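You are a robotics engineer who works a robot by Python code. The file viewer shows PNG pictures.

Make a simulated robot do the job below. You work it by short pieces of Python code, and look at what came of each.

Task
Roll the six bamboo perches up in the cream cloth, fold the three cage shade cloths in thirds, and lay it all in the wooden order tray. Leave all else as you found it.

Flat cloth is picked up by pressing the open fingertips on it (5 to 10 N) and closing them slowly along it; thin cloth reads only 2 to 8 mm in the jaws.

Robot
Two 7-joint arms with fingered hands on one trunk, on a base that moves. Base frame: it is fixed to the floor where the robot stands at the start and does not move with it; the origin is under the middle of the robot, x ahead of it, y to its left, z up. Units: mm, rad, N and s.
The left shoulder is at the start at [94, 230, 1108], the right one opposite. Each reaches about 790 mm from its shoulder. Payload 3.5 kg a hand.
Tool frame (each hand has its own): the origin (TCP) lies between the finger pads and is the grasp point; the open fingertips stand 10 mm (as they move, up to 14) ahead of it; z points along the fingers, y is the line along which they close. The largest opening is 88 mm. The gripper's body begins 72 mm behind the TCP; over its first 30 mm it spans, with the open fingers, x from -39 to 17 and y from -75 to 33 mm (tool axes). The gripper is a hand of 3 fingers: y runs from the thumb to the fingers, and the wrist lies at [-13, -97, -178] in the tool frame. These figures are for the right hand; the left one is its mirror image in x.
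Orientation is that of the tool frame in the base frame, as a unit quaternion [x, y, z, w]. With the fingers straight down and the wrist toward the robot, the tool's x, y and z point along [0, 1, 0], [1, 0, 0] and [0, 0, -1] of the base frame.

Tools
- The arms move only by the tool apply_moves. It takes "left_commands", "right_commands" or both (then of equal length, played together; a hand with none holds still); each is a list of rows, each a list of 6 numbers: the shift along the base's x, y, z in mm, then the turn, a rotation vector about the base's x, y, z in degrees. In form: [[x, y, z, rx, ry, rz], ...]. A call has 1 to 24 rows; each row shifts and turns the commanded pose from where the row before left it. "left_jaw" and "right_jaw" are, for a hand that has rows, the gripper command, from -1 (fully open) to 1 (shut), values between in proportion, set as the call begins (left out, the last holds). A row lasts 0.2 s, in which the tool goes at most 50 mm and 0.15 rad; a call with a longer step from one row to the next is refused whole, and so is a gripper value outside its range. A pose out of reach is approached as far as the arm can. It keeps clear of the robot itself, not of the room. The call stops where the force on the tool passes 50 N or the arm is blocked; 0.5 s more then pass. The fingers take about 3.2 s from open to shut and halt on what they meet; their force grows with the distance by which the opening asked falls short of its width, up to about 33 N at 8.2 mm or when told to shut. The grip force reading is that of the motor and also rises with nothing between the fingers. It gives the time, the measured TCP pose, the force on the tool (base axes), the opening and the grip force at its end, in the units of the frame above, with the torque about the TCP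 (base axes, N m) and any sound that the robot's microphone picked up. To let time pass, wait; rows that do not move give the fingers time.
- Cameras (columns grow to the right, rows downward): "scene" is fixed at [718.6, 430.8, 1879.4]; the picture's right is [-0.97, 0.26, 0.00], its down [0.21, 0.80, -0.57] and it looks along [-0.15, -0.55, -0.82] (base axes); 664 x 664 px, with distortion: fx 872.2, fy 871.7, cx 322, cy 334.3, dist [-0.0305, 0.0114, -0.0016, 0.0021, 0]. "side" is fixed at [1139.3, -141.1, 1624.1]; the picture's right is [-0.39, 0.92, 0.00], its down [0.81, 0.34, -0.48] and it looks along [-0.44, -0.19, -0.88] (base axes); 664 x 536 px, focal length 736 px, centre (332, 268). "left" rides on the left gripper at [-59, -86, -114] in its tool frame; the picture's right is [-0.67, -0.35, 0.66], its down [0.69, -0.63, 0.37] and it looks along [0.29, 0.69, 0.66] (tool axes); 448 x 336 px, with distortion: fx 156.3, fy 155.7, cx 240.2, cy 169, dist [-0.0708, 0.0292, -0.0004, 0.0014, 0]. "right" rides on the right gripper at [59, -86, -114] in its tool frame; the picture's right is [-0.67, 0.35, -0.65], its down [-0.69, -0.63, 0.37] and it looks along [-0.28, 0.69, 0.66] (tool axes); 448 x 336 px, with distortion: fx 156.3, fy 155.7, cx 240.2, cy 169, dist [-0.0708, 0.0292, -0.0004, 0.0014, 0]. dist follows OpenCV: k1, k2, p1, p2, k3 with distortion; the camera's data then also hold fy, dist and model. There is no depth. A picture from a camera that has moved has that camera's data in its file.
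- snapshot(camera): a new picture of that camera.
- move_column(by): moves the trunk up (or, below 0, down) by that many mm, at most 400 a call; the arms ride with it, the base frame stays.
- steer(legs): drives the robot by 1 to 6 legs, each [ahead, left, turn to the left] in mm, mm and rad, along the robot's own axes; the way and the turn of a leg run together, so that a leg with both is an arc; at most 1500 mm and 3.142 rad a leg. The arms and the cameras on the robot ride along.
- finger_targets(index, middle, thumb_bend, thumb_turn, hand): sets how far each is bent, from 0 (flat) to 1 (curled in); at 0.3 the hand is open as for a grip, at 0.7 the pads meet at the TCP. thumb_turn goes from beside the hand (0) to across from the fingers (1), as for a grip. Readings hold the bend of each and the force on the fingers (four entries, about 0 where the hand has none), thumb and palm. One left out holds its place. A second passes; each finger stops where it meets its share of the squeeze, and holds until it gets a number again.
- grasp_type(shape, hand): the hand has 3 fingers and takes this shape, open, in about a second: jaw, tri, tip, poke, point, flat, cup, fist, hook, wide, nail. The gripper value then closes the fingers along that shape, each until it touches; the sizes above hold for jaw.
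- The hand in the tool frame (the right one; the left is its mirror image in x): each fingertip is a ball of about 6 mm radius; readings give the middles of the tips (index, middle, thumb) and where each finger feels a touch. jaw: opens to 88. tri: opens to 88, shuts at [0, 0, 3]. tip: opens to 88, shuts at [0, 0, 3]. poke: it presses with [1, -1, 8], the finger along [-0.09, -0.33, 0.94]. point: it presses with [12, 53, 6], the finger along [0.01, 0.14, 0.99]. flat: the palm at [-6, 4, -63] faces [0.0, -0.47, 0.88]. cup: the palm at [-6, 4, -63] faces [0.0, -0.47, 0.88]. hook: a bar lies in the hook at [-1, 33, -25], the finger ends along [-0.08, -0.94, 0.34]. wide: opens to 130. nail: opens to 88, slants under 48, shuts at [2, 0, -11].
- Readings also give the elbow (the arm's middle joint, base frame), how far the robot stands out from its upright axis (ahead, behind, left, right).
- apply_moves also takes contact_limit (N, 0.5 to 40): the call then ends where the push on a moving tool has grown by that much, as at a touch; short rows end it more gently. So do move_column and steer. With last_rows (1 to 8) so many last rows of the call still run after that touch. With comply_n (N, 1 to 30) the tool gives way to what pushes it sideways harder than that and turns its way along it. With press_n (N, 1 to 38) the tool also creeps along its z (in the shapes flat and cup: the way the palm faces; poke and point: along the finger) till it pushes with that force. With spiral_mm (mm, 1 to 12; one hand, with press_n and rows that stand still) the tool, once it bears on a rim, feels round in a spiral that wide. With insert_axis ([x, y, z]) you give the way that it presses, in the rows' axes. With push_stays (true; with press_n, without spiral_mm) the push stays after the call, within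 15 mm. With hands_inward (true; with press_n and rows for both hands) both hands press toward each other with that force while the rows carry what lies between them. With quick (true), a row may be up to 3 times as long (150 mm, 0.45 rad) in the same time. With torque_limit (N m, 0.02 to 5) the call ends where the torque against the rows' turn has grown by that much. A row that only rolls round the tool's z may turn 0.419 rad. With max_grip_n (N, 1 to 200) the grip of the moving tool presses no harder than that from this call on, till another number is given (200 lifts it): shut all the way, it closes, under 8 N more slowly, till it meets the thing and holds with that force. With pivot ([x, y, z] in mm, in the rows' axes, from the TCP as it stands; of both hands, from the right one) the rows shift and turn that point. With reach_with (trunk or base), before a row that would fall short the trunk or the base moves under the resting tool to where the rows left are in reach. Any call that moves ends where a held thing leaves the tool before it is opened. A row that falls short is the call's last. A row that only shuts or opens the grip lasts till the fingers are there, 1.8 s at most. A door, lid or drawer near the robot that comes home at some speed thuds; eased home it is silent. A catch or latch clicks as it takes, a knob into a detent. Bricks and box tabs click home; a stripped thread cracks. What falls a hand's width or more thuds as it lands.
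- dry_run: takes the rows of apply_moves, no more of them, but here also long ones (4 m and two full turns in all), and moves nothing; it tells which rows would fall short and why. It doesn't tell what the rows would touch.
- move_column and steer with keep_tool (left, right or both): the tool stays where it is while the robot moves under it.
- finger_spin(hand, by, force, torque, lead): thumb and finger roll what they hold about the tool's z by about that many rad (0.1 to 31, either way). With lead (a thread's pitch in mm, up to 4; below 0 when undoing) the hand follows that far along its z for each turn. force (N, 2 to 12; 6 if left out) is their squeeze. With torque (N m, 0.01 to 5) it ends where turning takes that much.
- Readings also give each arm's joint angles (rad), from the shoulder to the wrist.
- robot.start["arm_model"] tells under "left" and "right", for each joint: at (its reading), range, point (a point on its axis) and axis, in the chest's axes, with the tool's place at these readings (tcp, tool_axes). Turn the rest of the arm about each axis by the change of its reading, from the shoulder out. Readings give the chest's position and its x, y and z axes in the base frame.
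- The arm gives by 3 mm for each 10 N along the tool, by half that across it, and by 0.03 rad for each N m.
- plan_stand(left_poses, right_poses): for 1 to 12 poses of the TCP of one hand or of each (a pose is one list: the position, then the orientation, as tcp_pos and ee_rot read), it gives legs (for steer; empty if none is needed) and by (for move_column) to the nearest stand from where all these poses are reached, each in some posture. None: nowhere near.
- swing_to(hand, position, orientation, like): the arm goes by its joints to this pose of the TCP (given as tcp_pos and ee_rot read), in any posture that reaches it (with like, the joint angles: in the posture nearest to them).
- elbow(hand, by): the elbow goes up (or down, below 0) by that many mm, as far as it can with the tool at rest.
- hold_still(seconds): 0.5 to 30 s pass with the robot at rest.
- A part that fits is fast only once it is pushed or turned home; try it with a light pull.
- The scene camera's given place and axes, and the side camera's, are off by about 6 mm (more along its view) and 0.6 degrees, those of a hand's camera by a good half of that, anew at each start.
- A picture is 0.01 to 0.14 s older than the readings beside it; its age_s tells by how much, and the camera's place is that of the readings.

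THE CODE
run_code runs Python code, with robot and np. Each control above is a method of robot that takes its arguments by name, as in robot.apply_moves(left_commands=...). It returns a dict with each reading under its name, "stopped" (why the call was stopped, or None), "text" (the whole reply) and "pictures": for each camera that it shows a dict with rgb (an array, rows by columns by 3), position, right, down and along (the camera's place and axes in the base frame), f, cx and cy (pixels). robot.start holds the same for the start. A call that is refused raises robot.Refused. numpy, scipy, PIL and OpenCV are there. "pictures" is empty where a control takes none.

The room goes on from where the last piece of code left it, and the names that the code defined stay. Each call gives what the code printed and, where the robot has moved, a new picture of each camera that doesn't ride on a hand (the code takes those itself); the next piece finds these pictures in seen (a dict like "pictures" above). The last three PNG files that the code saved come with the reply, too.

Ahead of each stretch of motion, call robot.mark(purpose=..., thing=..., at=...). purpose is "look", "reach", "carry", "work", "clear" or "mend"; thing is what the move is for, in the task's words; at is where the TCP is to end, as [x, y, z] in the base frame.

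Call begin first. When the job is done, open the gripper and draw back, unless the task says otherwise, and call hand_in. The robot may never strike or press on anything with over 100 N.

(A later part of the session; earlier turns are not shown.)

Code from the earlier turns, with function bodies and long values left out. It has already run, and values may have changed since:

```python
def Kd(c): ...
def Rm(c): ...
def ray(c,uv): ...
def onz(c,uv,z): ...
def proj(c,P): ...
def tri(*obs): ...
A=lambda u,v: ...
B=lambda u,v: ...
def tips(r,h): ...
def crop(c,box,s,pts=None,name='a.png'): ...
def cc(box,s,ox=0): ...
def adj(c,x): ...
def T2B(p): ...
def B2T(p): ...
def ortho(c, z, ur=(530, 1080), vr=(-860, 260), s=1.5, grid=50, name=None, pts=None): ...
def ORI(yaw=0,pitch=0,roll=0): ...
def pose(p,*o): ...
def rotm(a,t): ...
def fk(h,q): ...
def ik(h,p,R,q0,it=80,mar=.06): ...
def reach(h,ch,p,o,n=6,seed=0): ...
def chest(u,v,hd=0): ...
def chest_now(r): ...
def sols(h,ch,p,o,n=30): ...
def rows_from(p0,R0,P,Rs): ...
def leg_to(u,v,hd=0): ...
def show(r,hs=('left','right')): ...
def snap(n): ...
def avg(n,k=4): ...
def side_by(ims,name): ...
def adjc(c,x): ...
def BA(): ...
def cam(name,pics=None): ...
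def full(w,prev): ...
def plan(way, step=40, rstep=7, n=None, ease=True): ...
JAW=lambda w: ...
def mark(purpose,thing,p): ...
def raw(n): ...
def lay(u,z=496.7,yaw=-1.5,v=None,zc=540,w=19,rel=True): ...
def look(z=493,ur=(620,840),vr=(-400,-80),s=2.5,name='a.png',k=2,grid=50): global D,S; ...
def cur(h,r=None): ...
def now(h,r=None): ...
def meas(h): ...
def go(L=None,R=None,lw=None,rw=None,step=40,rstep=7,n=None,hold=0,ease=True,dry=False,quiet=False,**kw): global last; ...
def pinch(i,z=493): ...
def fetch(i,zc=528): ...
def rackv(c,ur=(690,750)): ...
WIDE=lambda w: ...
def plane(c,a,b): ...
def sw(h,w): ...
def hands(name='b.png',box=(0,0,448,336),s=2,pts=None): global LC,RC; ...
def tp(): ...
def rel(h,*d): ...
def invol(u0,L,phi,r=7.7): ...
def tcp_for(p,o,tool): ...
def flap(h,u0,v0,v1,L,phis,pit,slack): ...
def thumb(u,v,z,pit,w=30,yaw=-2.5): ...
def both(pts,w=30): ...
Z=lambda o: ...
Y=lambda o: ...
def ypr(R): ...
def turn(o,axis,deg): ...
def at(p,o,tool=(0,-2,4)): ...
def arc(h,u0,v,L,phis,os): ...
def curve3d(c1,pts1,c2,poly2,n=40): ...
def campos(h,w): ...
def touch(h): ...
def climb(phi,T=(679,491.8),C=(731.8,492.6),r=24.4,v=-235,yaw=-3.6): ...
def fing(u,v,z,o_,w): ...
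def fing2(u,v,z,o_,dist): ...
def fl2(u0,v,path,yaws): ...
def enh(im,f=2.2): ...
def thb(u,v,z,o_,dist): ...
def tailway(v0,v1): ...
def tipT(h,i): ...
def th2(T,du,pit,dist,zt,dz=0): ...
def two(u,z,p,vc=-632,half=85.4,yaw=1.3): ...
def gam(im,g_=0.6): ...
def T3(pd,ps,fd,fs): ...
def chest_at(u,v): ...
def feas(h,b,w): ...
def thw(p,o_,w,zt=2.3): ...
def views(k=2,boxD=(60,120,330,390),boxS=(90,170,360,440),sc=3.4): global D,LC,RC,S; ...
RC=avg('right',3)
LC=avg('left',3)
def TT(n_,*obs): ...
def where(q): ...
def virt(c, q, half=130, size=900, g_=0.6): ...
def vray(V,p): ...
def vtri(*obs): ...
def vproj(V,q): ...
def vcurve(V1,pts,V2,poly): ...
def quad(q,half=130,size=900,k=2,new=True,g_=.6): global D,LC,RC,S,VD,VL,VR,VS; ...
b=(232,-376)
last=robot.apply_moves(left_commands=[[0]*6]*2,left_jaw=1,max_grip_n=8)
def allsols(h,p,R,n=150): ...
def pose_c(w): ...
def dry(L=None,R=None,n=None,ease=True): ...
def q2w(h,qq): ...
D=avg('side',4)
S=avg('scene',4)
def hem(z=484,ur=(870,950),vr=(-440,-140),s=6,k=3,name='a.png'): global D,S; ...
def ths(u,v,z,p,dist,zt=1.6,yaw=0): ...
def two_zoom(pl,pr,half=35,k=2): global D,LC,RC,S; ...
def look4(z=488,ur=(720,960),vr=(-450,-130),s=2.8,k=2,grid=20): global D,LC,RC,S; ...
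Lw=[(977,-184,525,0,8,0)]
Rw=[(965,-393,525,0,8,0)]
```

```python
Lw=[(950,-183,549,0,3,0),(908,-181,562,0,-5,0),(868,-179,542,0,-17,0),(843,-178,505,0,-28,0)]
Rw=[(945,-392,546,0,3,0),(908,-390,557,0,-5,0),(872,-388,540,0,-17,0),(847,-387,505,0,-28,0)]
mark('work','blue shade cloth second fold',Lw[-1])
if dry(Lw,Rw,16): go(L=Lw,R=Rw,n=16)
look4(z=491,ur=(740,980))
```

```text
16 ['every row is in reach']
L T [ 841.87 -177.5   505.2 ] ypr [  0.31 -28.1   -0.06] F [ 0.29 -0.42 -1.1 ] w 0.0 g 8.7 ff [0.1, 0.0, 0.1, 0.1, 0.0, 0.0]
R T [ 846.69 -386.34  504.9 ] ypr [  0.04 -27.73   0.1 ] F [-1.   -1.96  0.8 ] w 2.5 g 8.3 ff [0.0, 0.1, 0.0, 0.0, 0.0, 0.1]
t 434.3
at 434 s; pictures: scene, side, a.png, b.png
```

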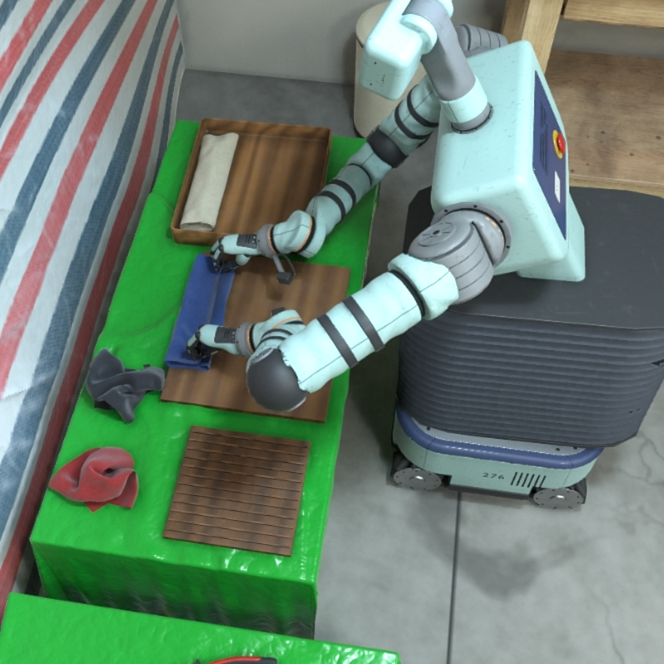

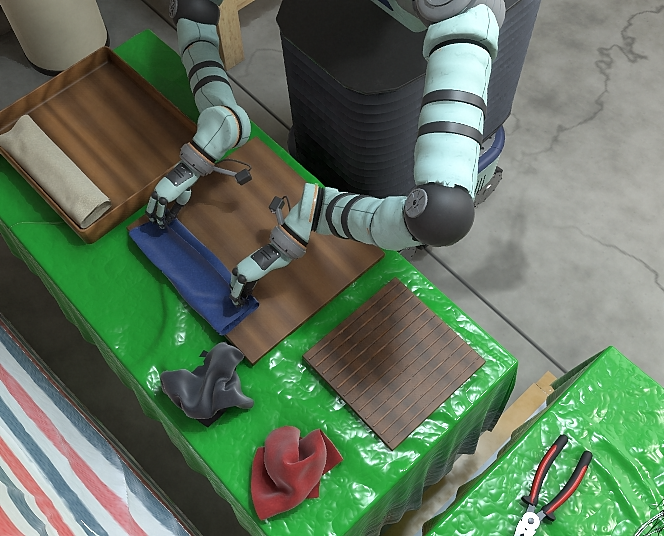

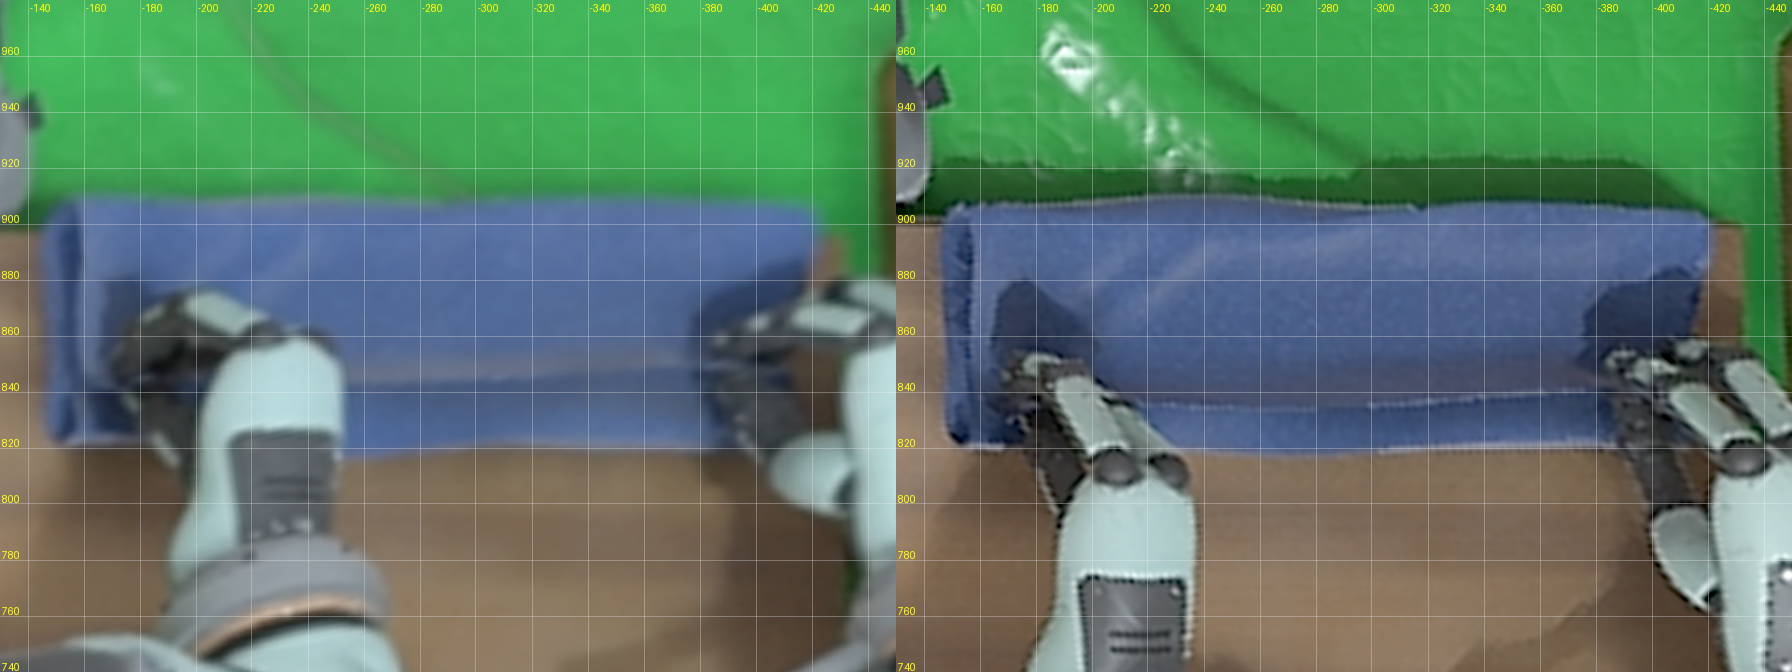

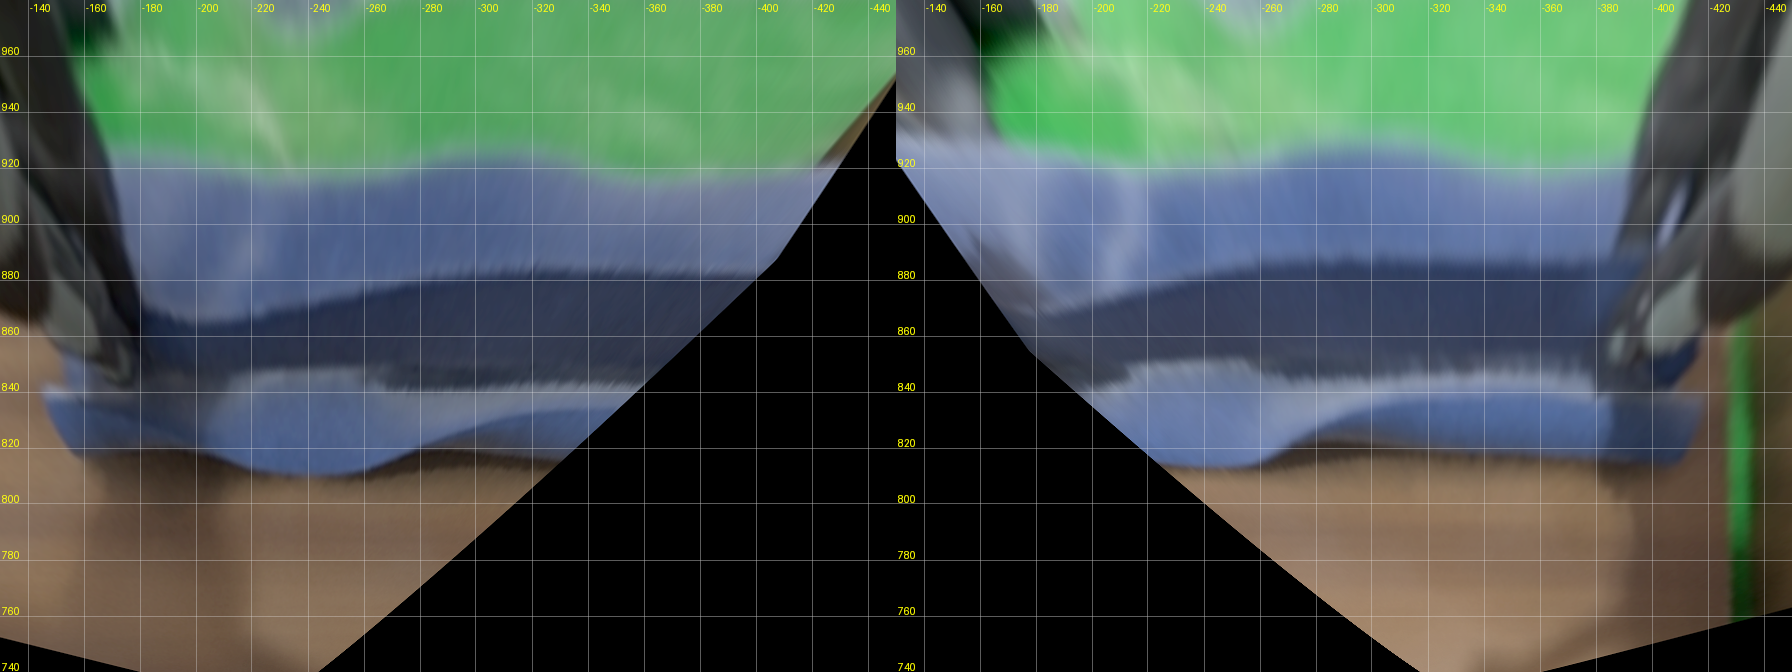

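```python
go(L=[(838,-176,504,0,-29,0)],R=[(841,-386,504,0,-29,0)],n=2,quiet=True)
mark('clear','blue shade cloth',(832,-176,512))
go(L=[(831,-176,513,0,-27,0)],R=[(834,-386,513,0,-27,0)],lw=29,rw=29,n=4,quiet=True)
Lw=[(838,-177,535,0,-18,0),(875,-180,535,0,-2,0),ths(876,-181,511,10,41.5)]
Rw=[(840,-386,535,0,-18,0),(875,-388,535,0,-2,0),ths(876,-390,511,10,41.5)]
mark('reach','folded blue shade cloth',Lw[-1])
go(L=Lw,R=Rw,n=10)
print([tipT(h,i).round(1) for h in('left','right') for i in range(3)])
look4(z=491,ur=(740,980))
```

```text
L T [ 896.61 -180.65  509.1 ] ypr [ 0.09 10.03 -0.01] F [ 0.22 -0.01 -0.6 ] w 29.4 g 0.0 ff [0.0, 0.1, 0.0, 0.0, 0.0, 0.0]
R T [ 898.09 -389.09  508.9 ] ypr [0.34 9.61 0.01] F [-0.46 -1.95  0.3 ] w 26.3 g 0.2 ff [0.0, 0.0, 0.0, 0.0, 0.0, 0.0]
t 439.3
[array([ 916.8, -185.8,  502.7]), array([ 916.1, -171.5,  501.1]), array([ 875.7, -180.4,  510.9]), array([ 917.2, -384.5,  502.2]), array([ 917.2, -398.1,  502.4]), array([ 876.9, -389. ,  509.2])]
at 439 s; pictures: scene, side, a.png, b.png
```

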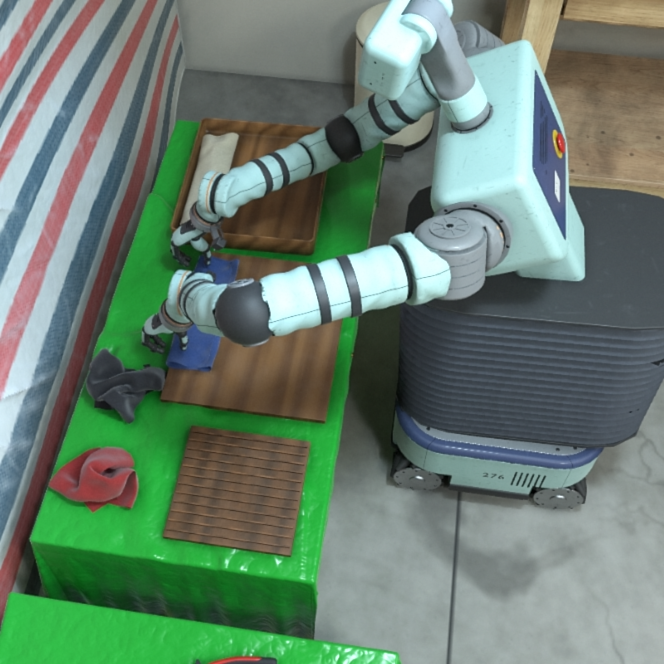

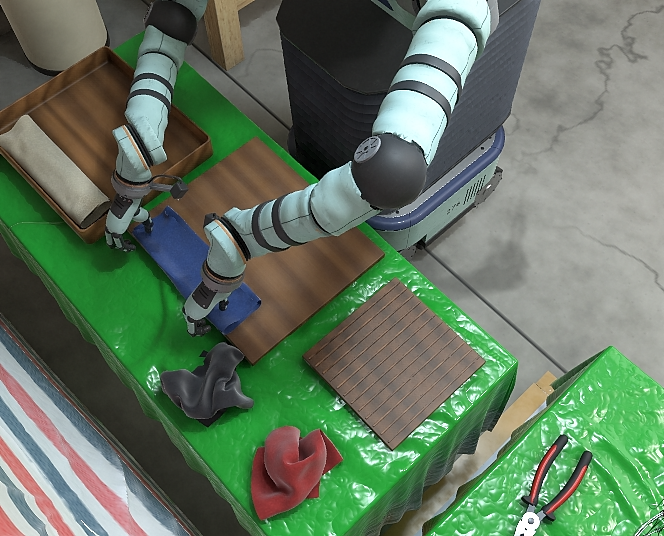

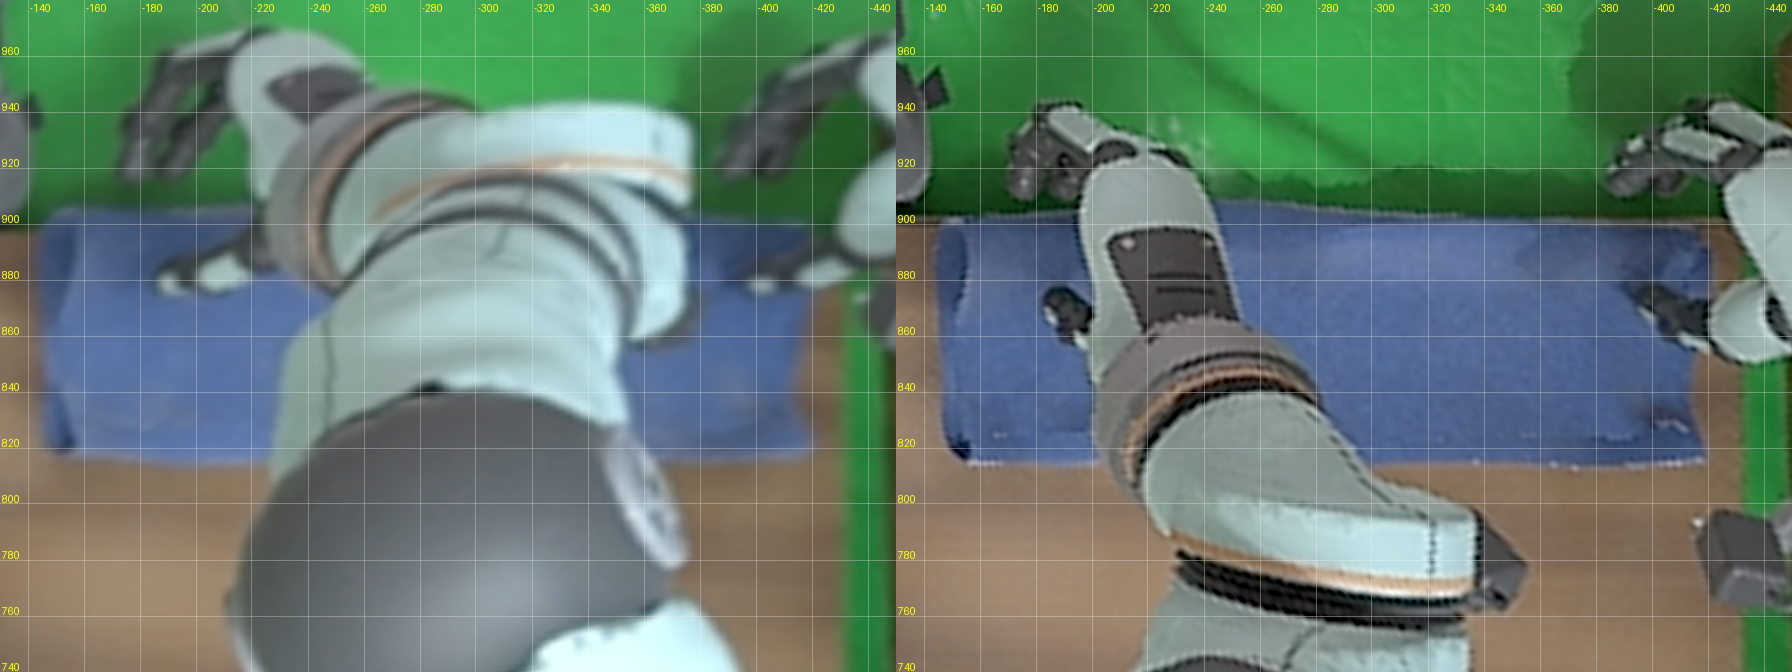

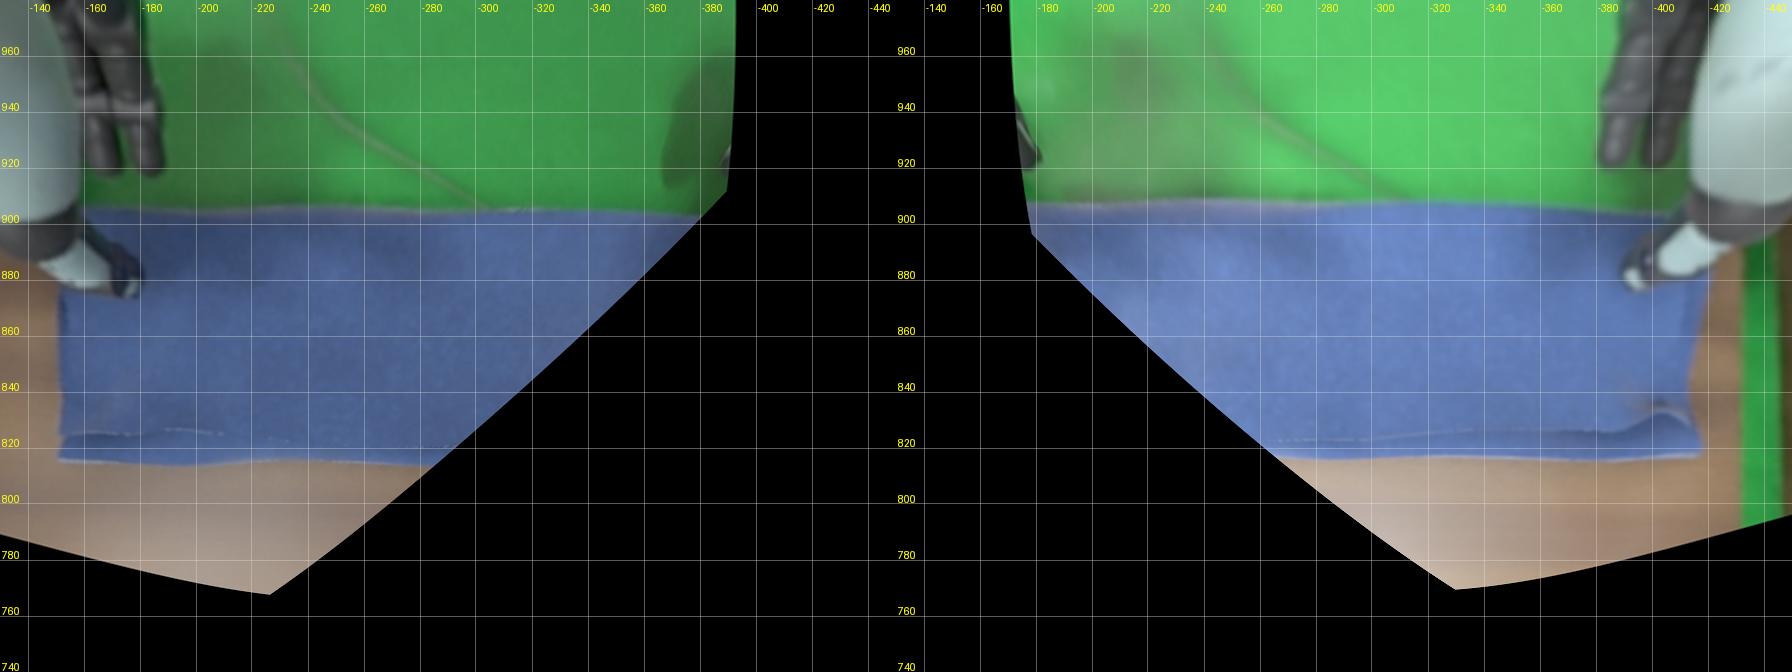

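```python
mark('reach','folded blue shade cloth',(900,-181,490))
go(L=[ths(874,-181,496,10,41.5),ths(874.5,-181,492.8,11,41.5),ths(883.5,-181,492.8,12,41.5)],R=[ths(872,-390,497,10,40.5),ths(872.5,-390,493.6,11,40.5),ths(882.5,-390,493.6,12,40.5)],n=8)
print([tipT(h,i).round(1) for h in('left','right') for i in range(3)])
look4(z=491,ur=(740,980))
```

```text
L T [ 904.6  -180.44  490.5 ] ypr [ 0.05 12.1  -0.03] F [-0.69  0.57 -0.6 ] w 29.4 g 0.1 ff [0.0, 0.1, 0.0, 0.1, 0.0, 0.0]
R T [ 904.13 -389.18  490.6 ] ypr [ 0.3  11.75 -0.1 ] F [-2.19 -1.72  2.1 ] w 29.7 g 0.1 ff [0.0, 0.1, 0.0, 0.0, 0.0, 0.1]
t 441.3
[array([ 924.5, -185.6,  483.4]), array([ 923.8, -171.3,  481.8]), array([ 882.1, -180.4,  493. ]), array([ 923. , -384.6,  483.2]), array([ 923. , -398.2,  483.4]), array([ 883. , -389.6,  493.3])]
at 441 s; pictures: scene, side, a.png, b.png
```

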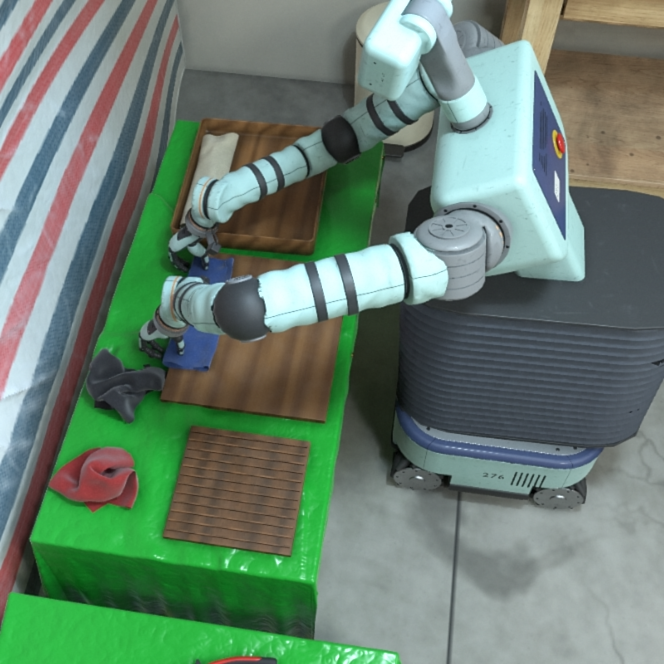

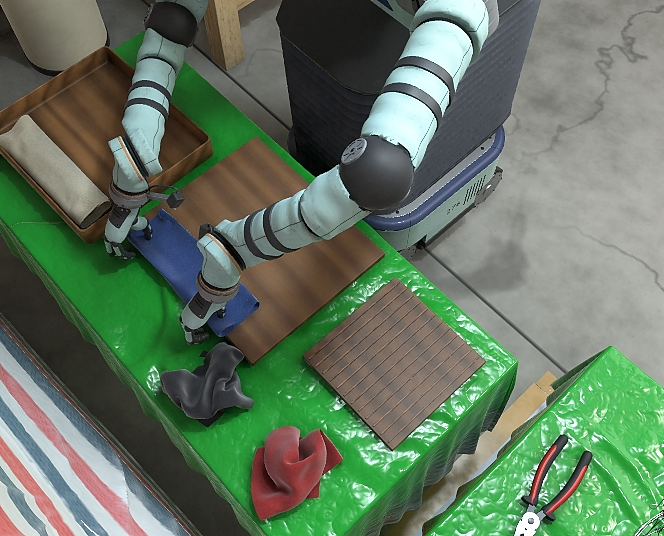

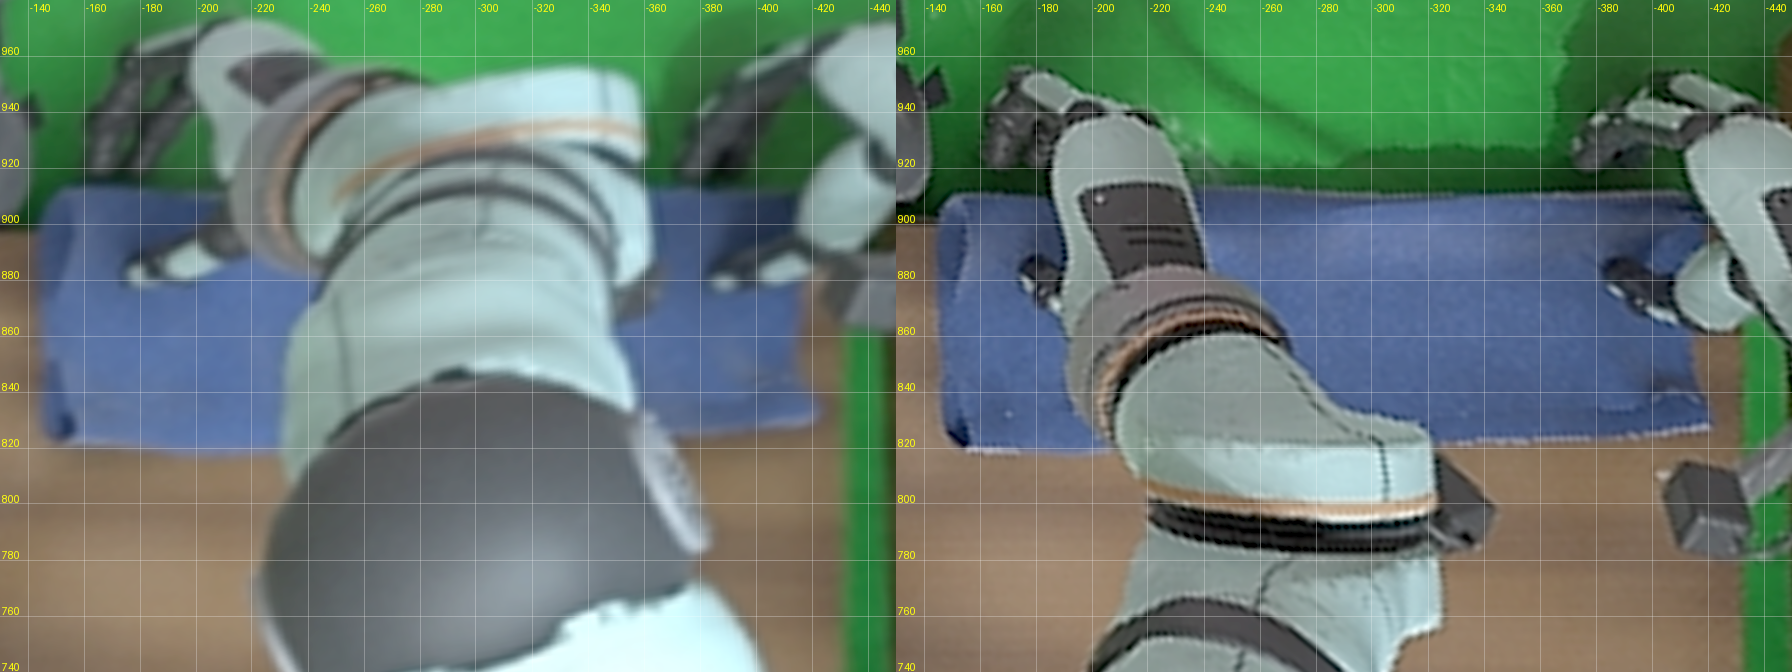

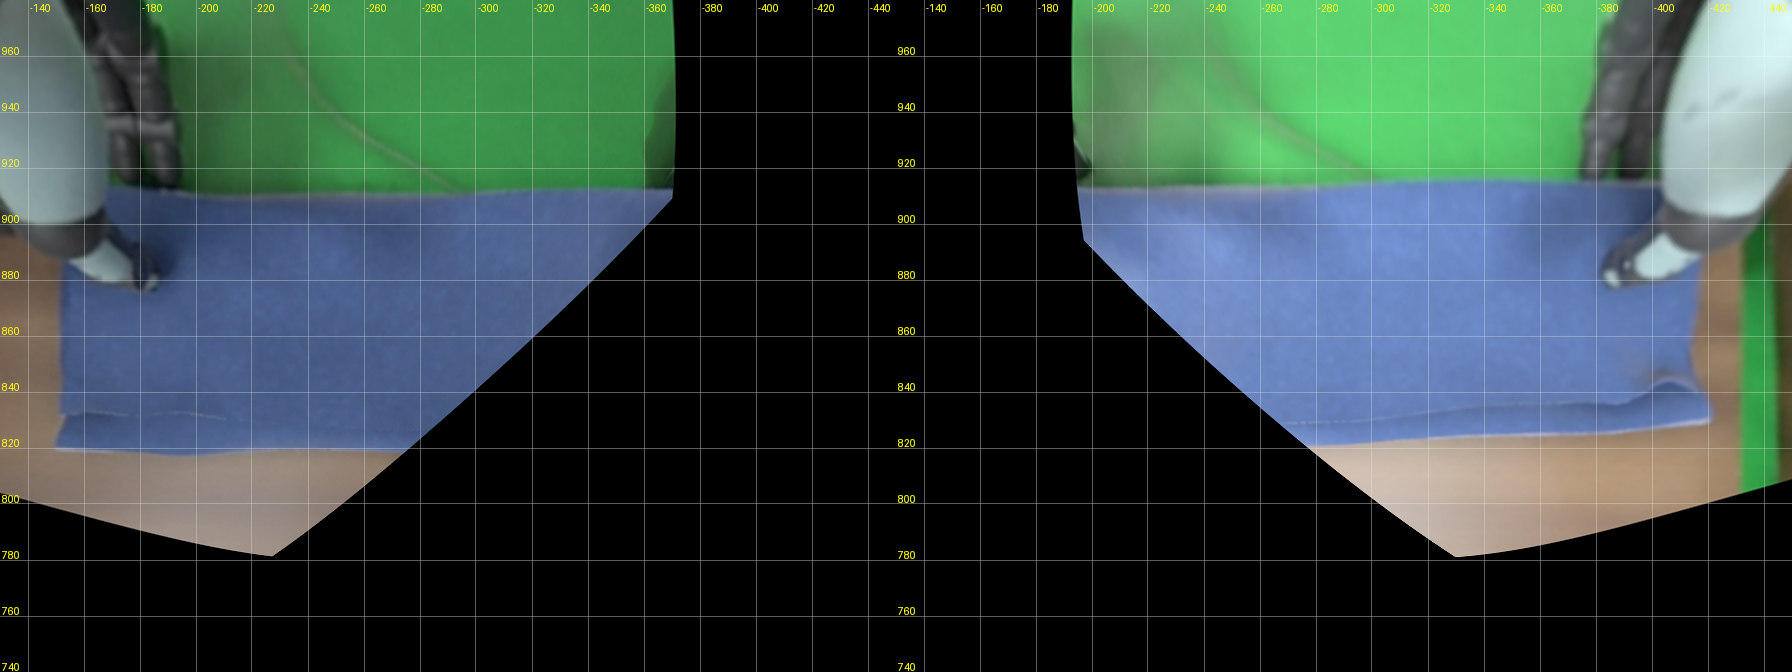

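```python
vl,vr=-181,-390;tl,tr=(883,491.8),(883,492.4)
def both(p,d): return [ths(tl[0],vl,tl[1],p,d)],[ths(tr[0],vr,tr[1],p,d)]
a,b_=both(19.5,25.5);go(L=a,R=b_,lw=13,rw=13,n=4,max_grip_n=9)
print([tipT(h,i).round(1) for h in('left','right') for i in range(3)])
a,b_=both(3,25.5);go(L=a,R=b_,n=3)
print([tipT(h,i).round(1) for h in('left','right') for i in range(3)])
two_zoom((898,-181,490),(898,-390,490))
```

```text
L T [ 896.5  -181.14  490.2 ] ypr [ 0.   19.44 -0.07] F [2.22 1.41 1.1 ] w 13.7 g 4.9 ff [1.7, 1.1, 0.1, 0.0, 0.0, 0.0]
R T [ 897.86 -388.32  490.2 ] ypr [ 0.38 19.42  0.25] F [-1.24 -2.4   3.5 ] w 13.2 g 5.3 ff [1.8, 0.0, 0.0, 0.0, 0.1, 0.0]
t 442.6
[array([ 902.8, -185.2,  485.8]), array([ 903.4, -172.6,  486. ]), array([ 888.4, -182.4,  492.7]), array([ 902.5, -384.1,  485.5]), array([ 905.1, -397.2,  485.2]), array([ 889.1, -387.8,  493.4])]
L T [ 895.76 -180.7   494.  ] ypr [-0.01  3.12 -0.15] F [-0.82 -0.36  1.3 ] w 8.7 g 1.1 ff [0.0, 0.0, 0.0, 0.0, 0.1, 0.0]
R T [ 897.02 -388.9   494.2 ] ypr [0.19 2.83 0.08] F [-0.43 -2.26  2.7 ] w 8.7 g 0.7 ff [0.1, 0.1, 0.1, 0.0, 0.1, 0.0]
t 444.1
[array([ 903.4, -185.9,  489.9]), array([ 903.5, -171.7,  490.4]), array([ 882.9, -180.9,  493.1]), array([ 903. , -383.6,  491.8]), array([ 905.4, -398. ,  490.3]), array([ 885.6, -389.5,  492.6])]
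at 444 s; pictures: scene, side, a.png, b.png
```

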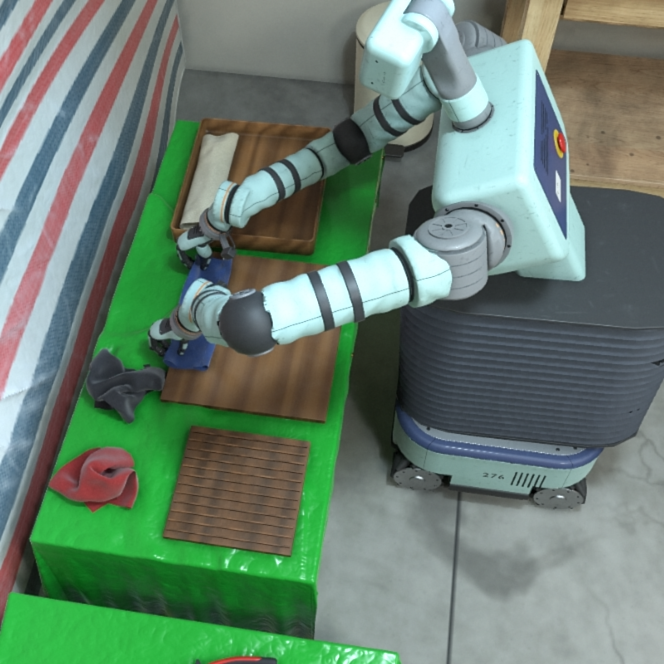

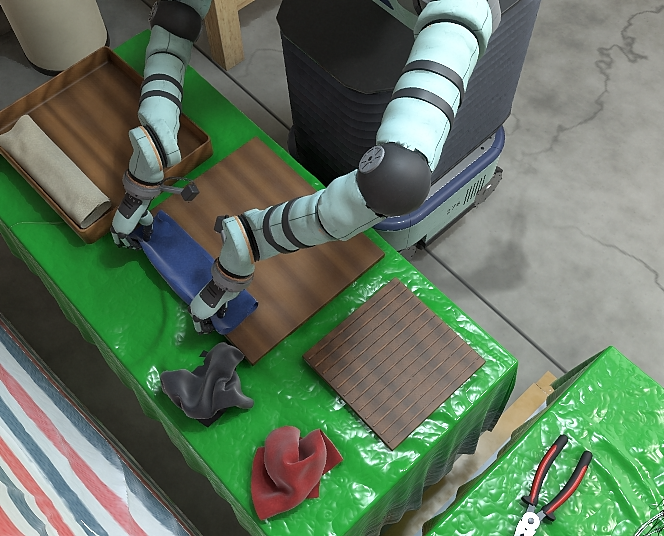

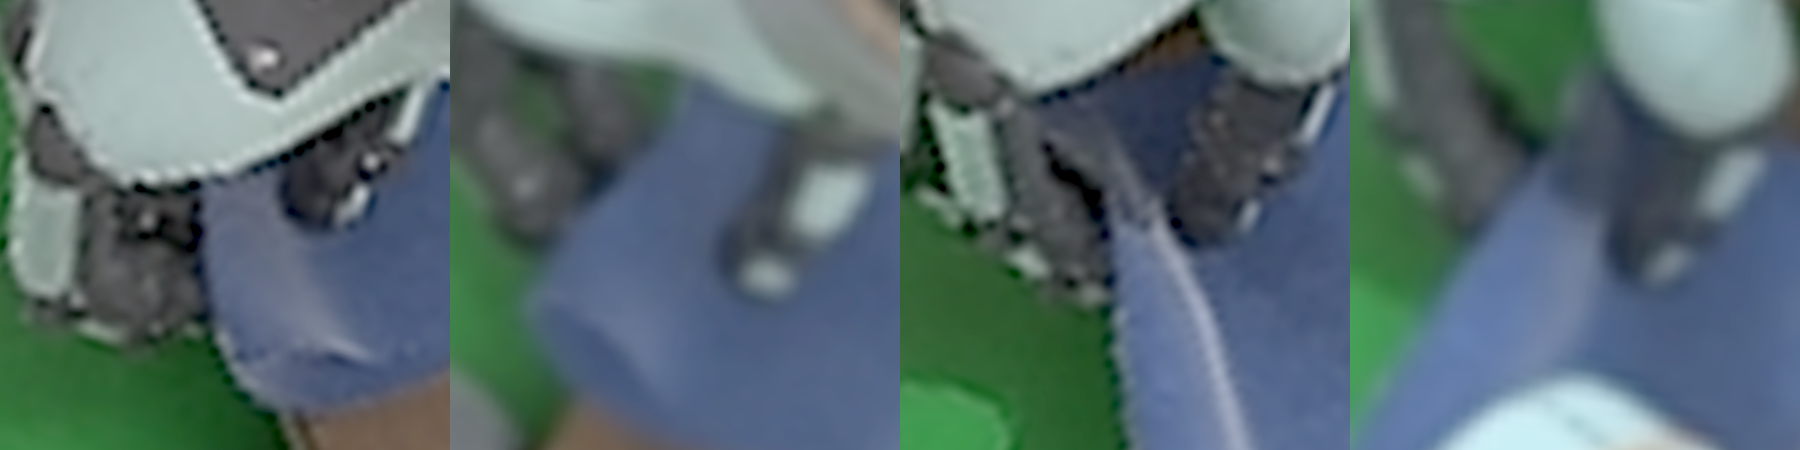

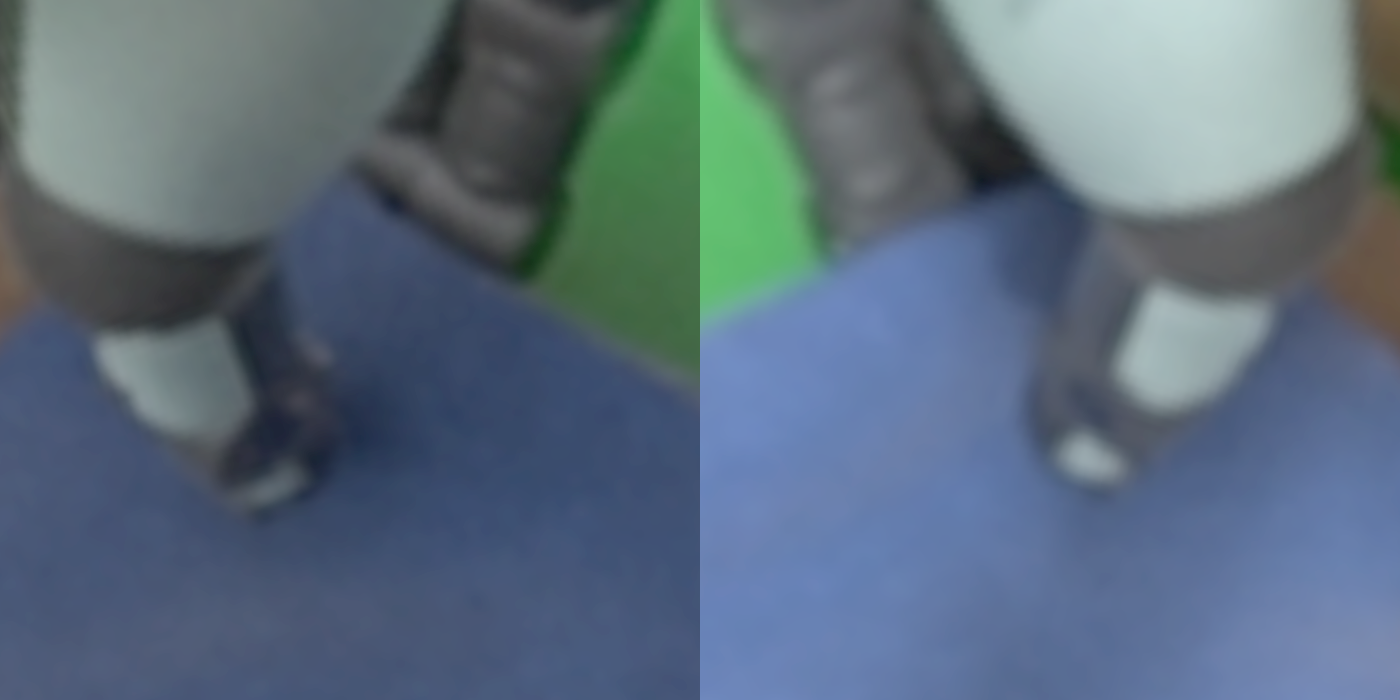

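```python
go(L=[(893,-181,494.5,0,6,0)],R=[(894.5,-390,494.5,0,6,0)],lw=0,rw=0,n=2,hold=2,max_grip_n=9)
Lw=[(888,-182,520,0,10,0),(862,-190,562,0,8,0),(835,-235,610,0,5,0)]
Rw=[(889,-391,520,0,10,0),(863,-399,562,0,8,0),(836,-444,610,0,5,0)]
mark('carry','folded blue shade cloth',(751,-525,495))
if min(last['left_grip_force'],last['right_grip_force'])>4: go(L=Lw,R=Rw,n=11)
quad((835,-340,580),170,k=1)
```

```text
L T [ 892.23 -180.6   494.4 ] ypr [-0.11  5.91 -0.25] F [ 0.07 -0.41 -1.4 ] w 6.2 g 9.1 ff [0.0, 0.0, 0.0, 0.0, 0.1, 0.0]
R T [ 896.3 -389.   494.5] ypr [0.16 5.76 0.21] F [-1.76 -1.97  1.2 ] w 2.0 g 9.4 ff [0.0, 0.0, 0.0, 0.0, 0.0, 0.0]
t 446.0
L T [ 834.53 -234.62  609.6 ] ypr [ 0.31  5.44 -0.13] F [ 0.69  1.17 -1.4 ] w 6.2 g 9.1 ff [0.1, 0.1, 0.0, 0.0, 0.0, 0.0]
R T [ 837.76 -442.84  609.  ] ypr [0.25 4.9  0.06] F [-2.65 -1.92 -0.3 ] w 2.0 g 9.3 ff [0.1, 0.1, 0.0, 0.0, 0.0, 0.1]
t 448.8
at 449 s; pictures: scene, side, a.png, b.png
```

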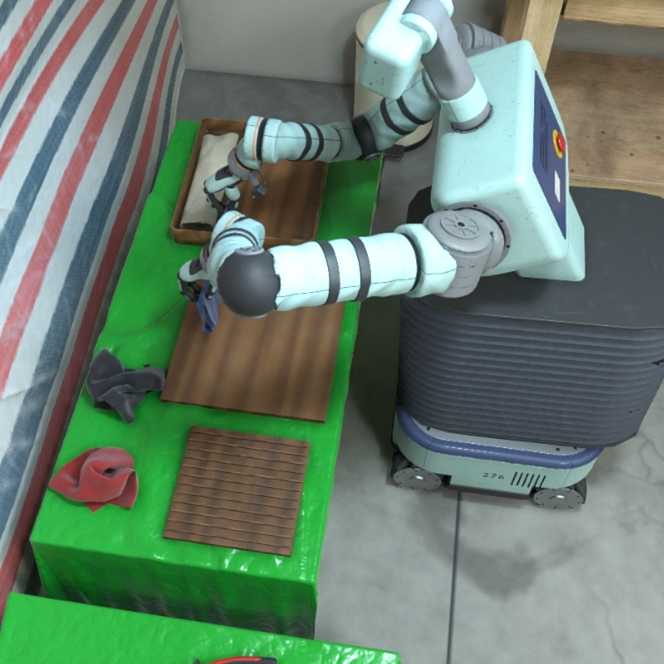

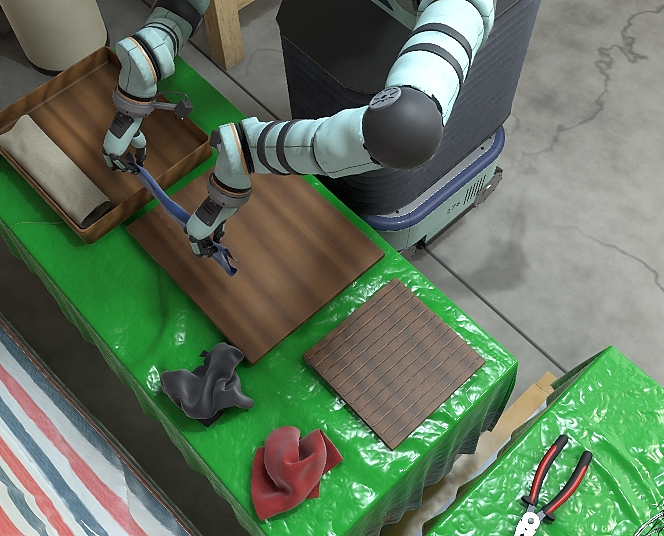

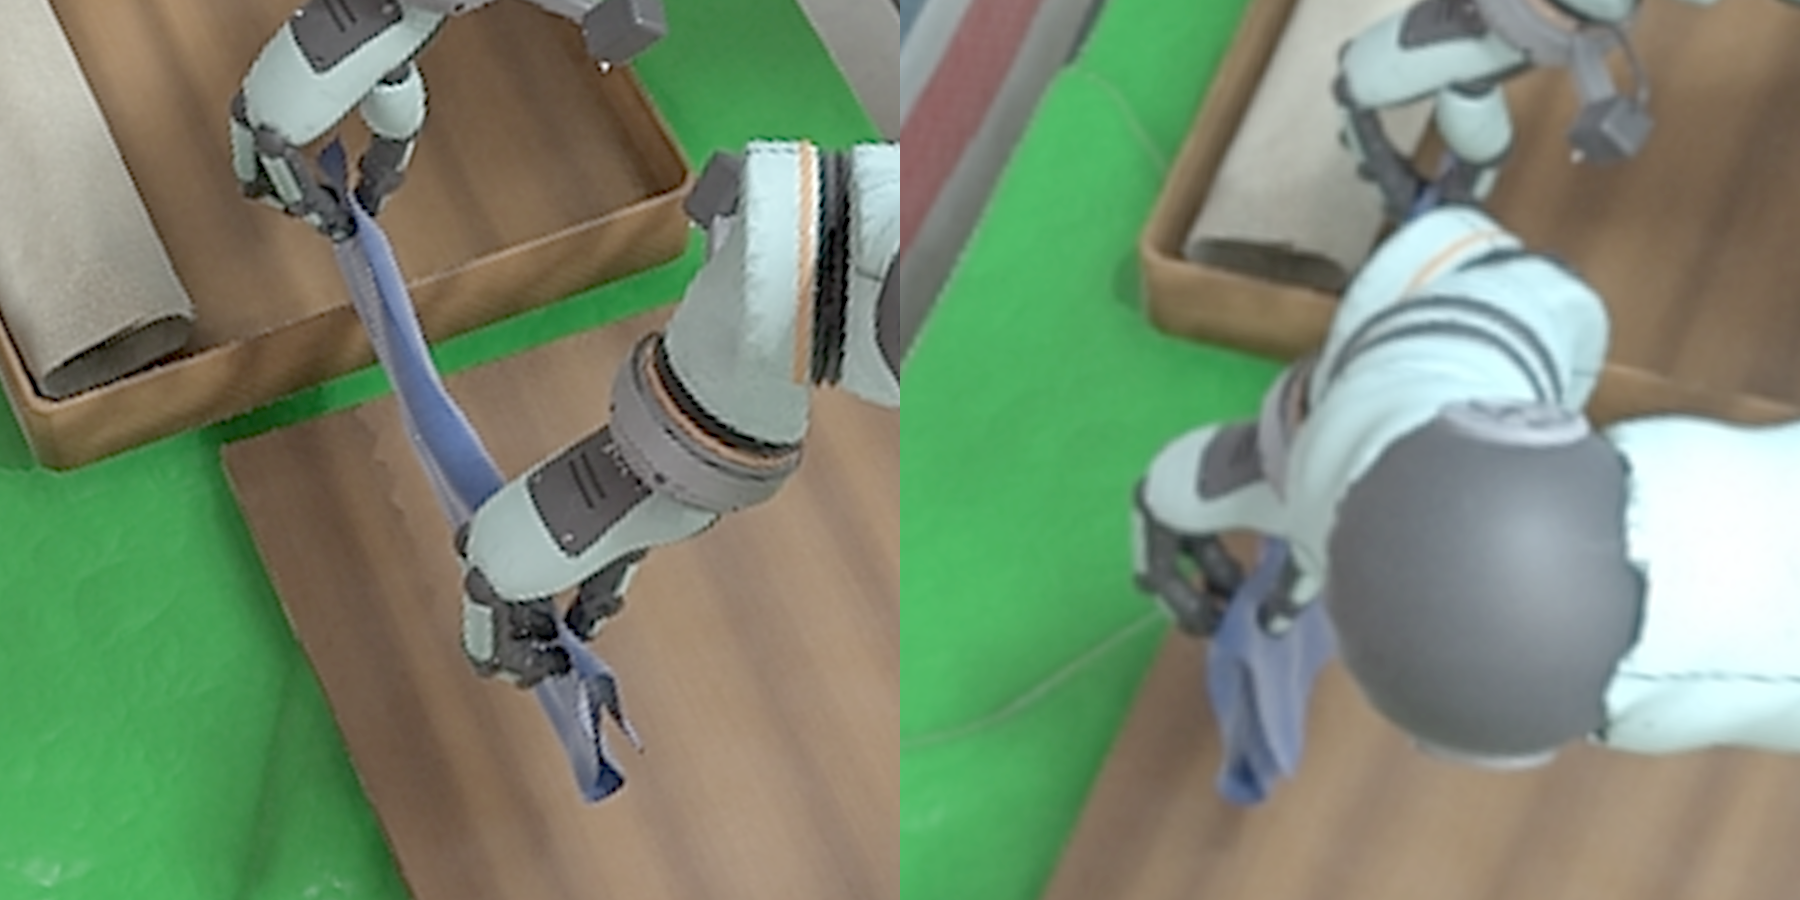

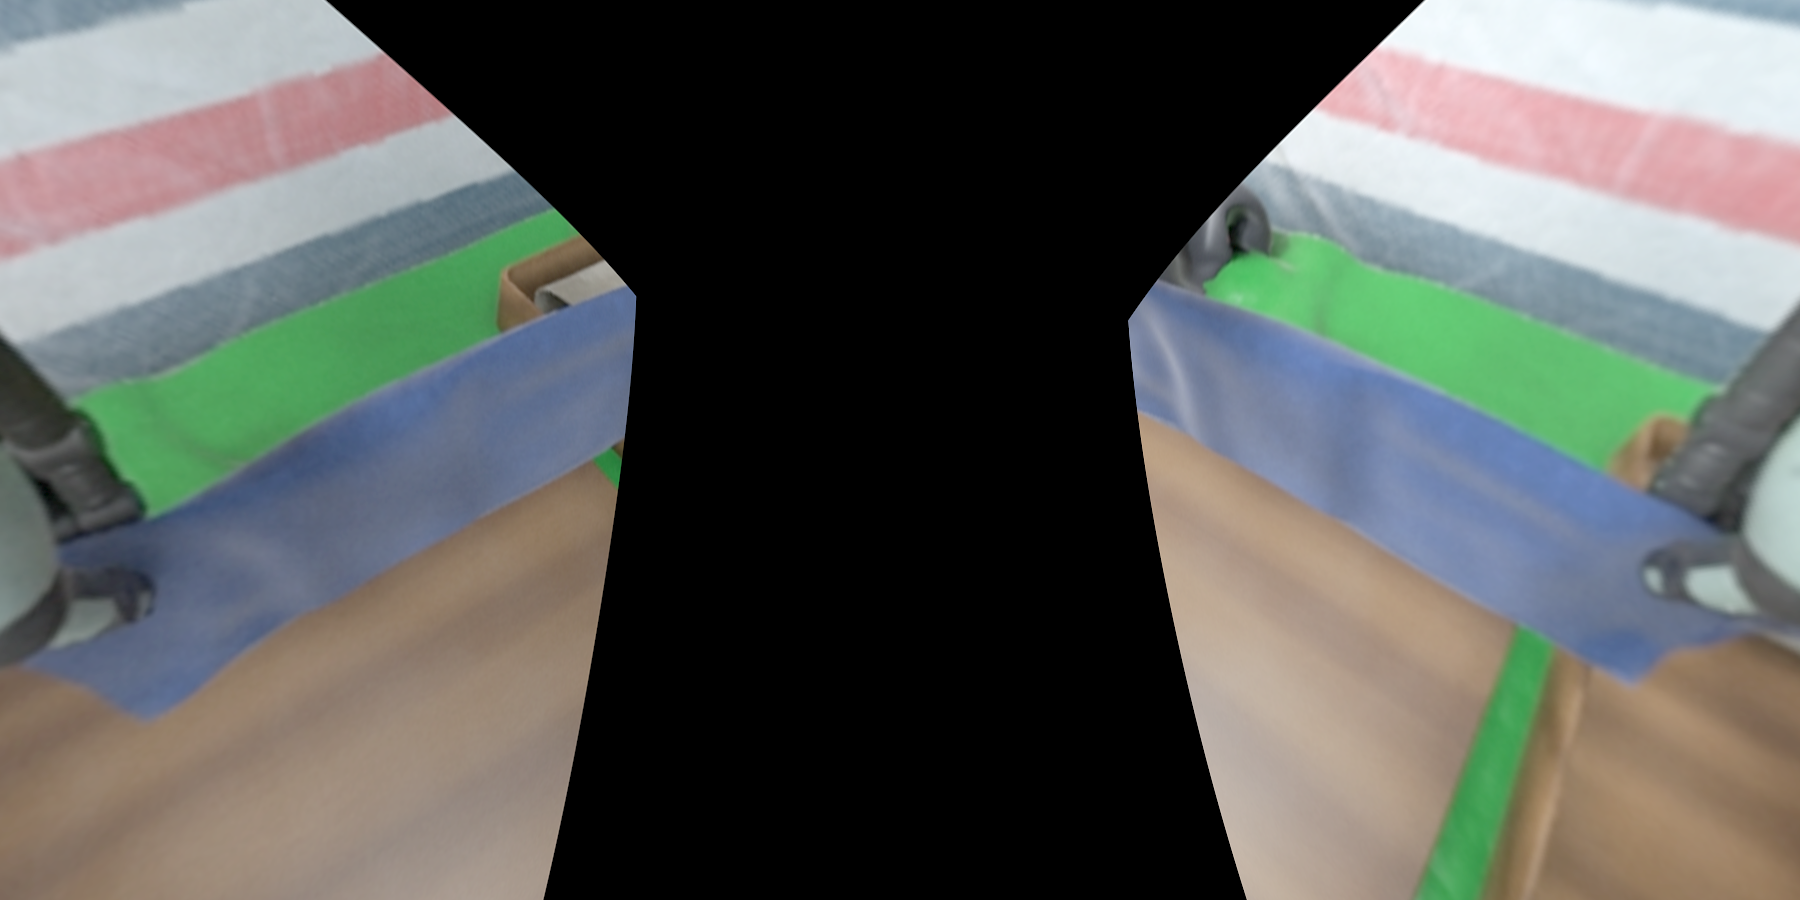

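```python
print(vtri((VD,(603,797)),(VS,(342,800))),vtri((VD,(642,750)),(VS,(388,778)),(VL,(148,720))))
def pair(u,z,p,vc=-629,half=104.5,yaw=1.5):
    dd=half*np.sin(np.radians(yaw));return (u-dd,vc+half,z,yaw,p,0),(u+dd,vc-half,z,yaw,p,0)
W=[pair(770,612,3,-500),pair(703,595,0,-620),pair(696,553,2),pair(713,538,10),pair(738,518,18),pair(753,496,24)]
Lw=[w[0] for w in W];Rw=[w[1] for w in W]
for a,b_ in W:print(sw('left',a),sw('right',b_))
dry(Lw,Rw,24)
```

```text
(array([ 829.4, -202.4,  538.3]), [0.1, 0.1]) (array([ 812.6, -207.8,  552.9]), [0.4, 0.6, 0.3])
(array([ 679., -385.,  795.]), 374) (array([ 686., -620.,  795.]), 297)
(array([ 603., -505.,  773.]), 428) (array([ 609., -740.,  773.]), 268)
(array([ 602., -514.,  734.]), 449) (array([ 608., -749.,  734.]), 291)
(array([ 645., -513.,  730.]), 469) (array([ 651., -748.,  730.]), 324)
(array([ 698., -512.,  717.]), 501) (array([ 704., -747.,  717.]), 372)
(array([ 734., -512.,  698.]), 529) (array([ 740., -747.,  698.]), 410)
24 ['every row is in reach']
at 449 s; pictures: scene, side
```

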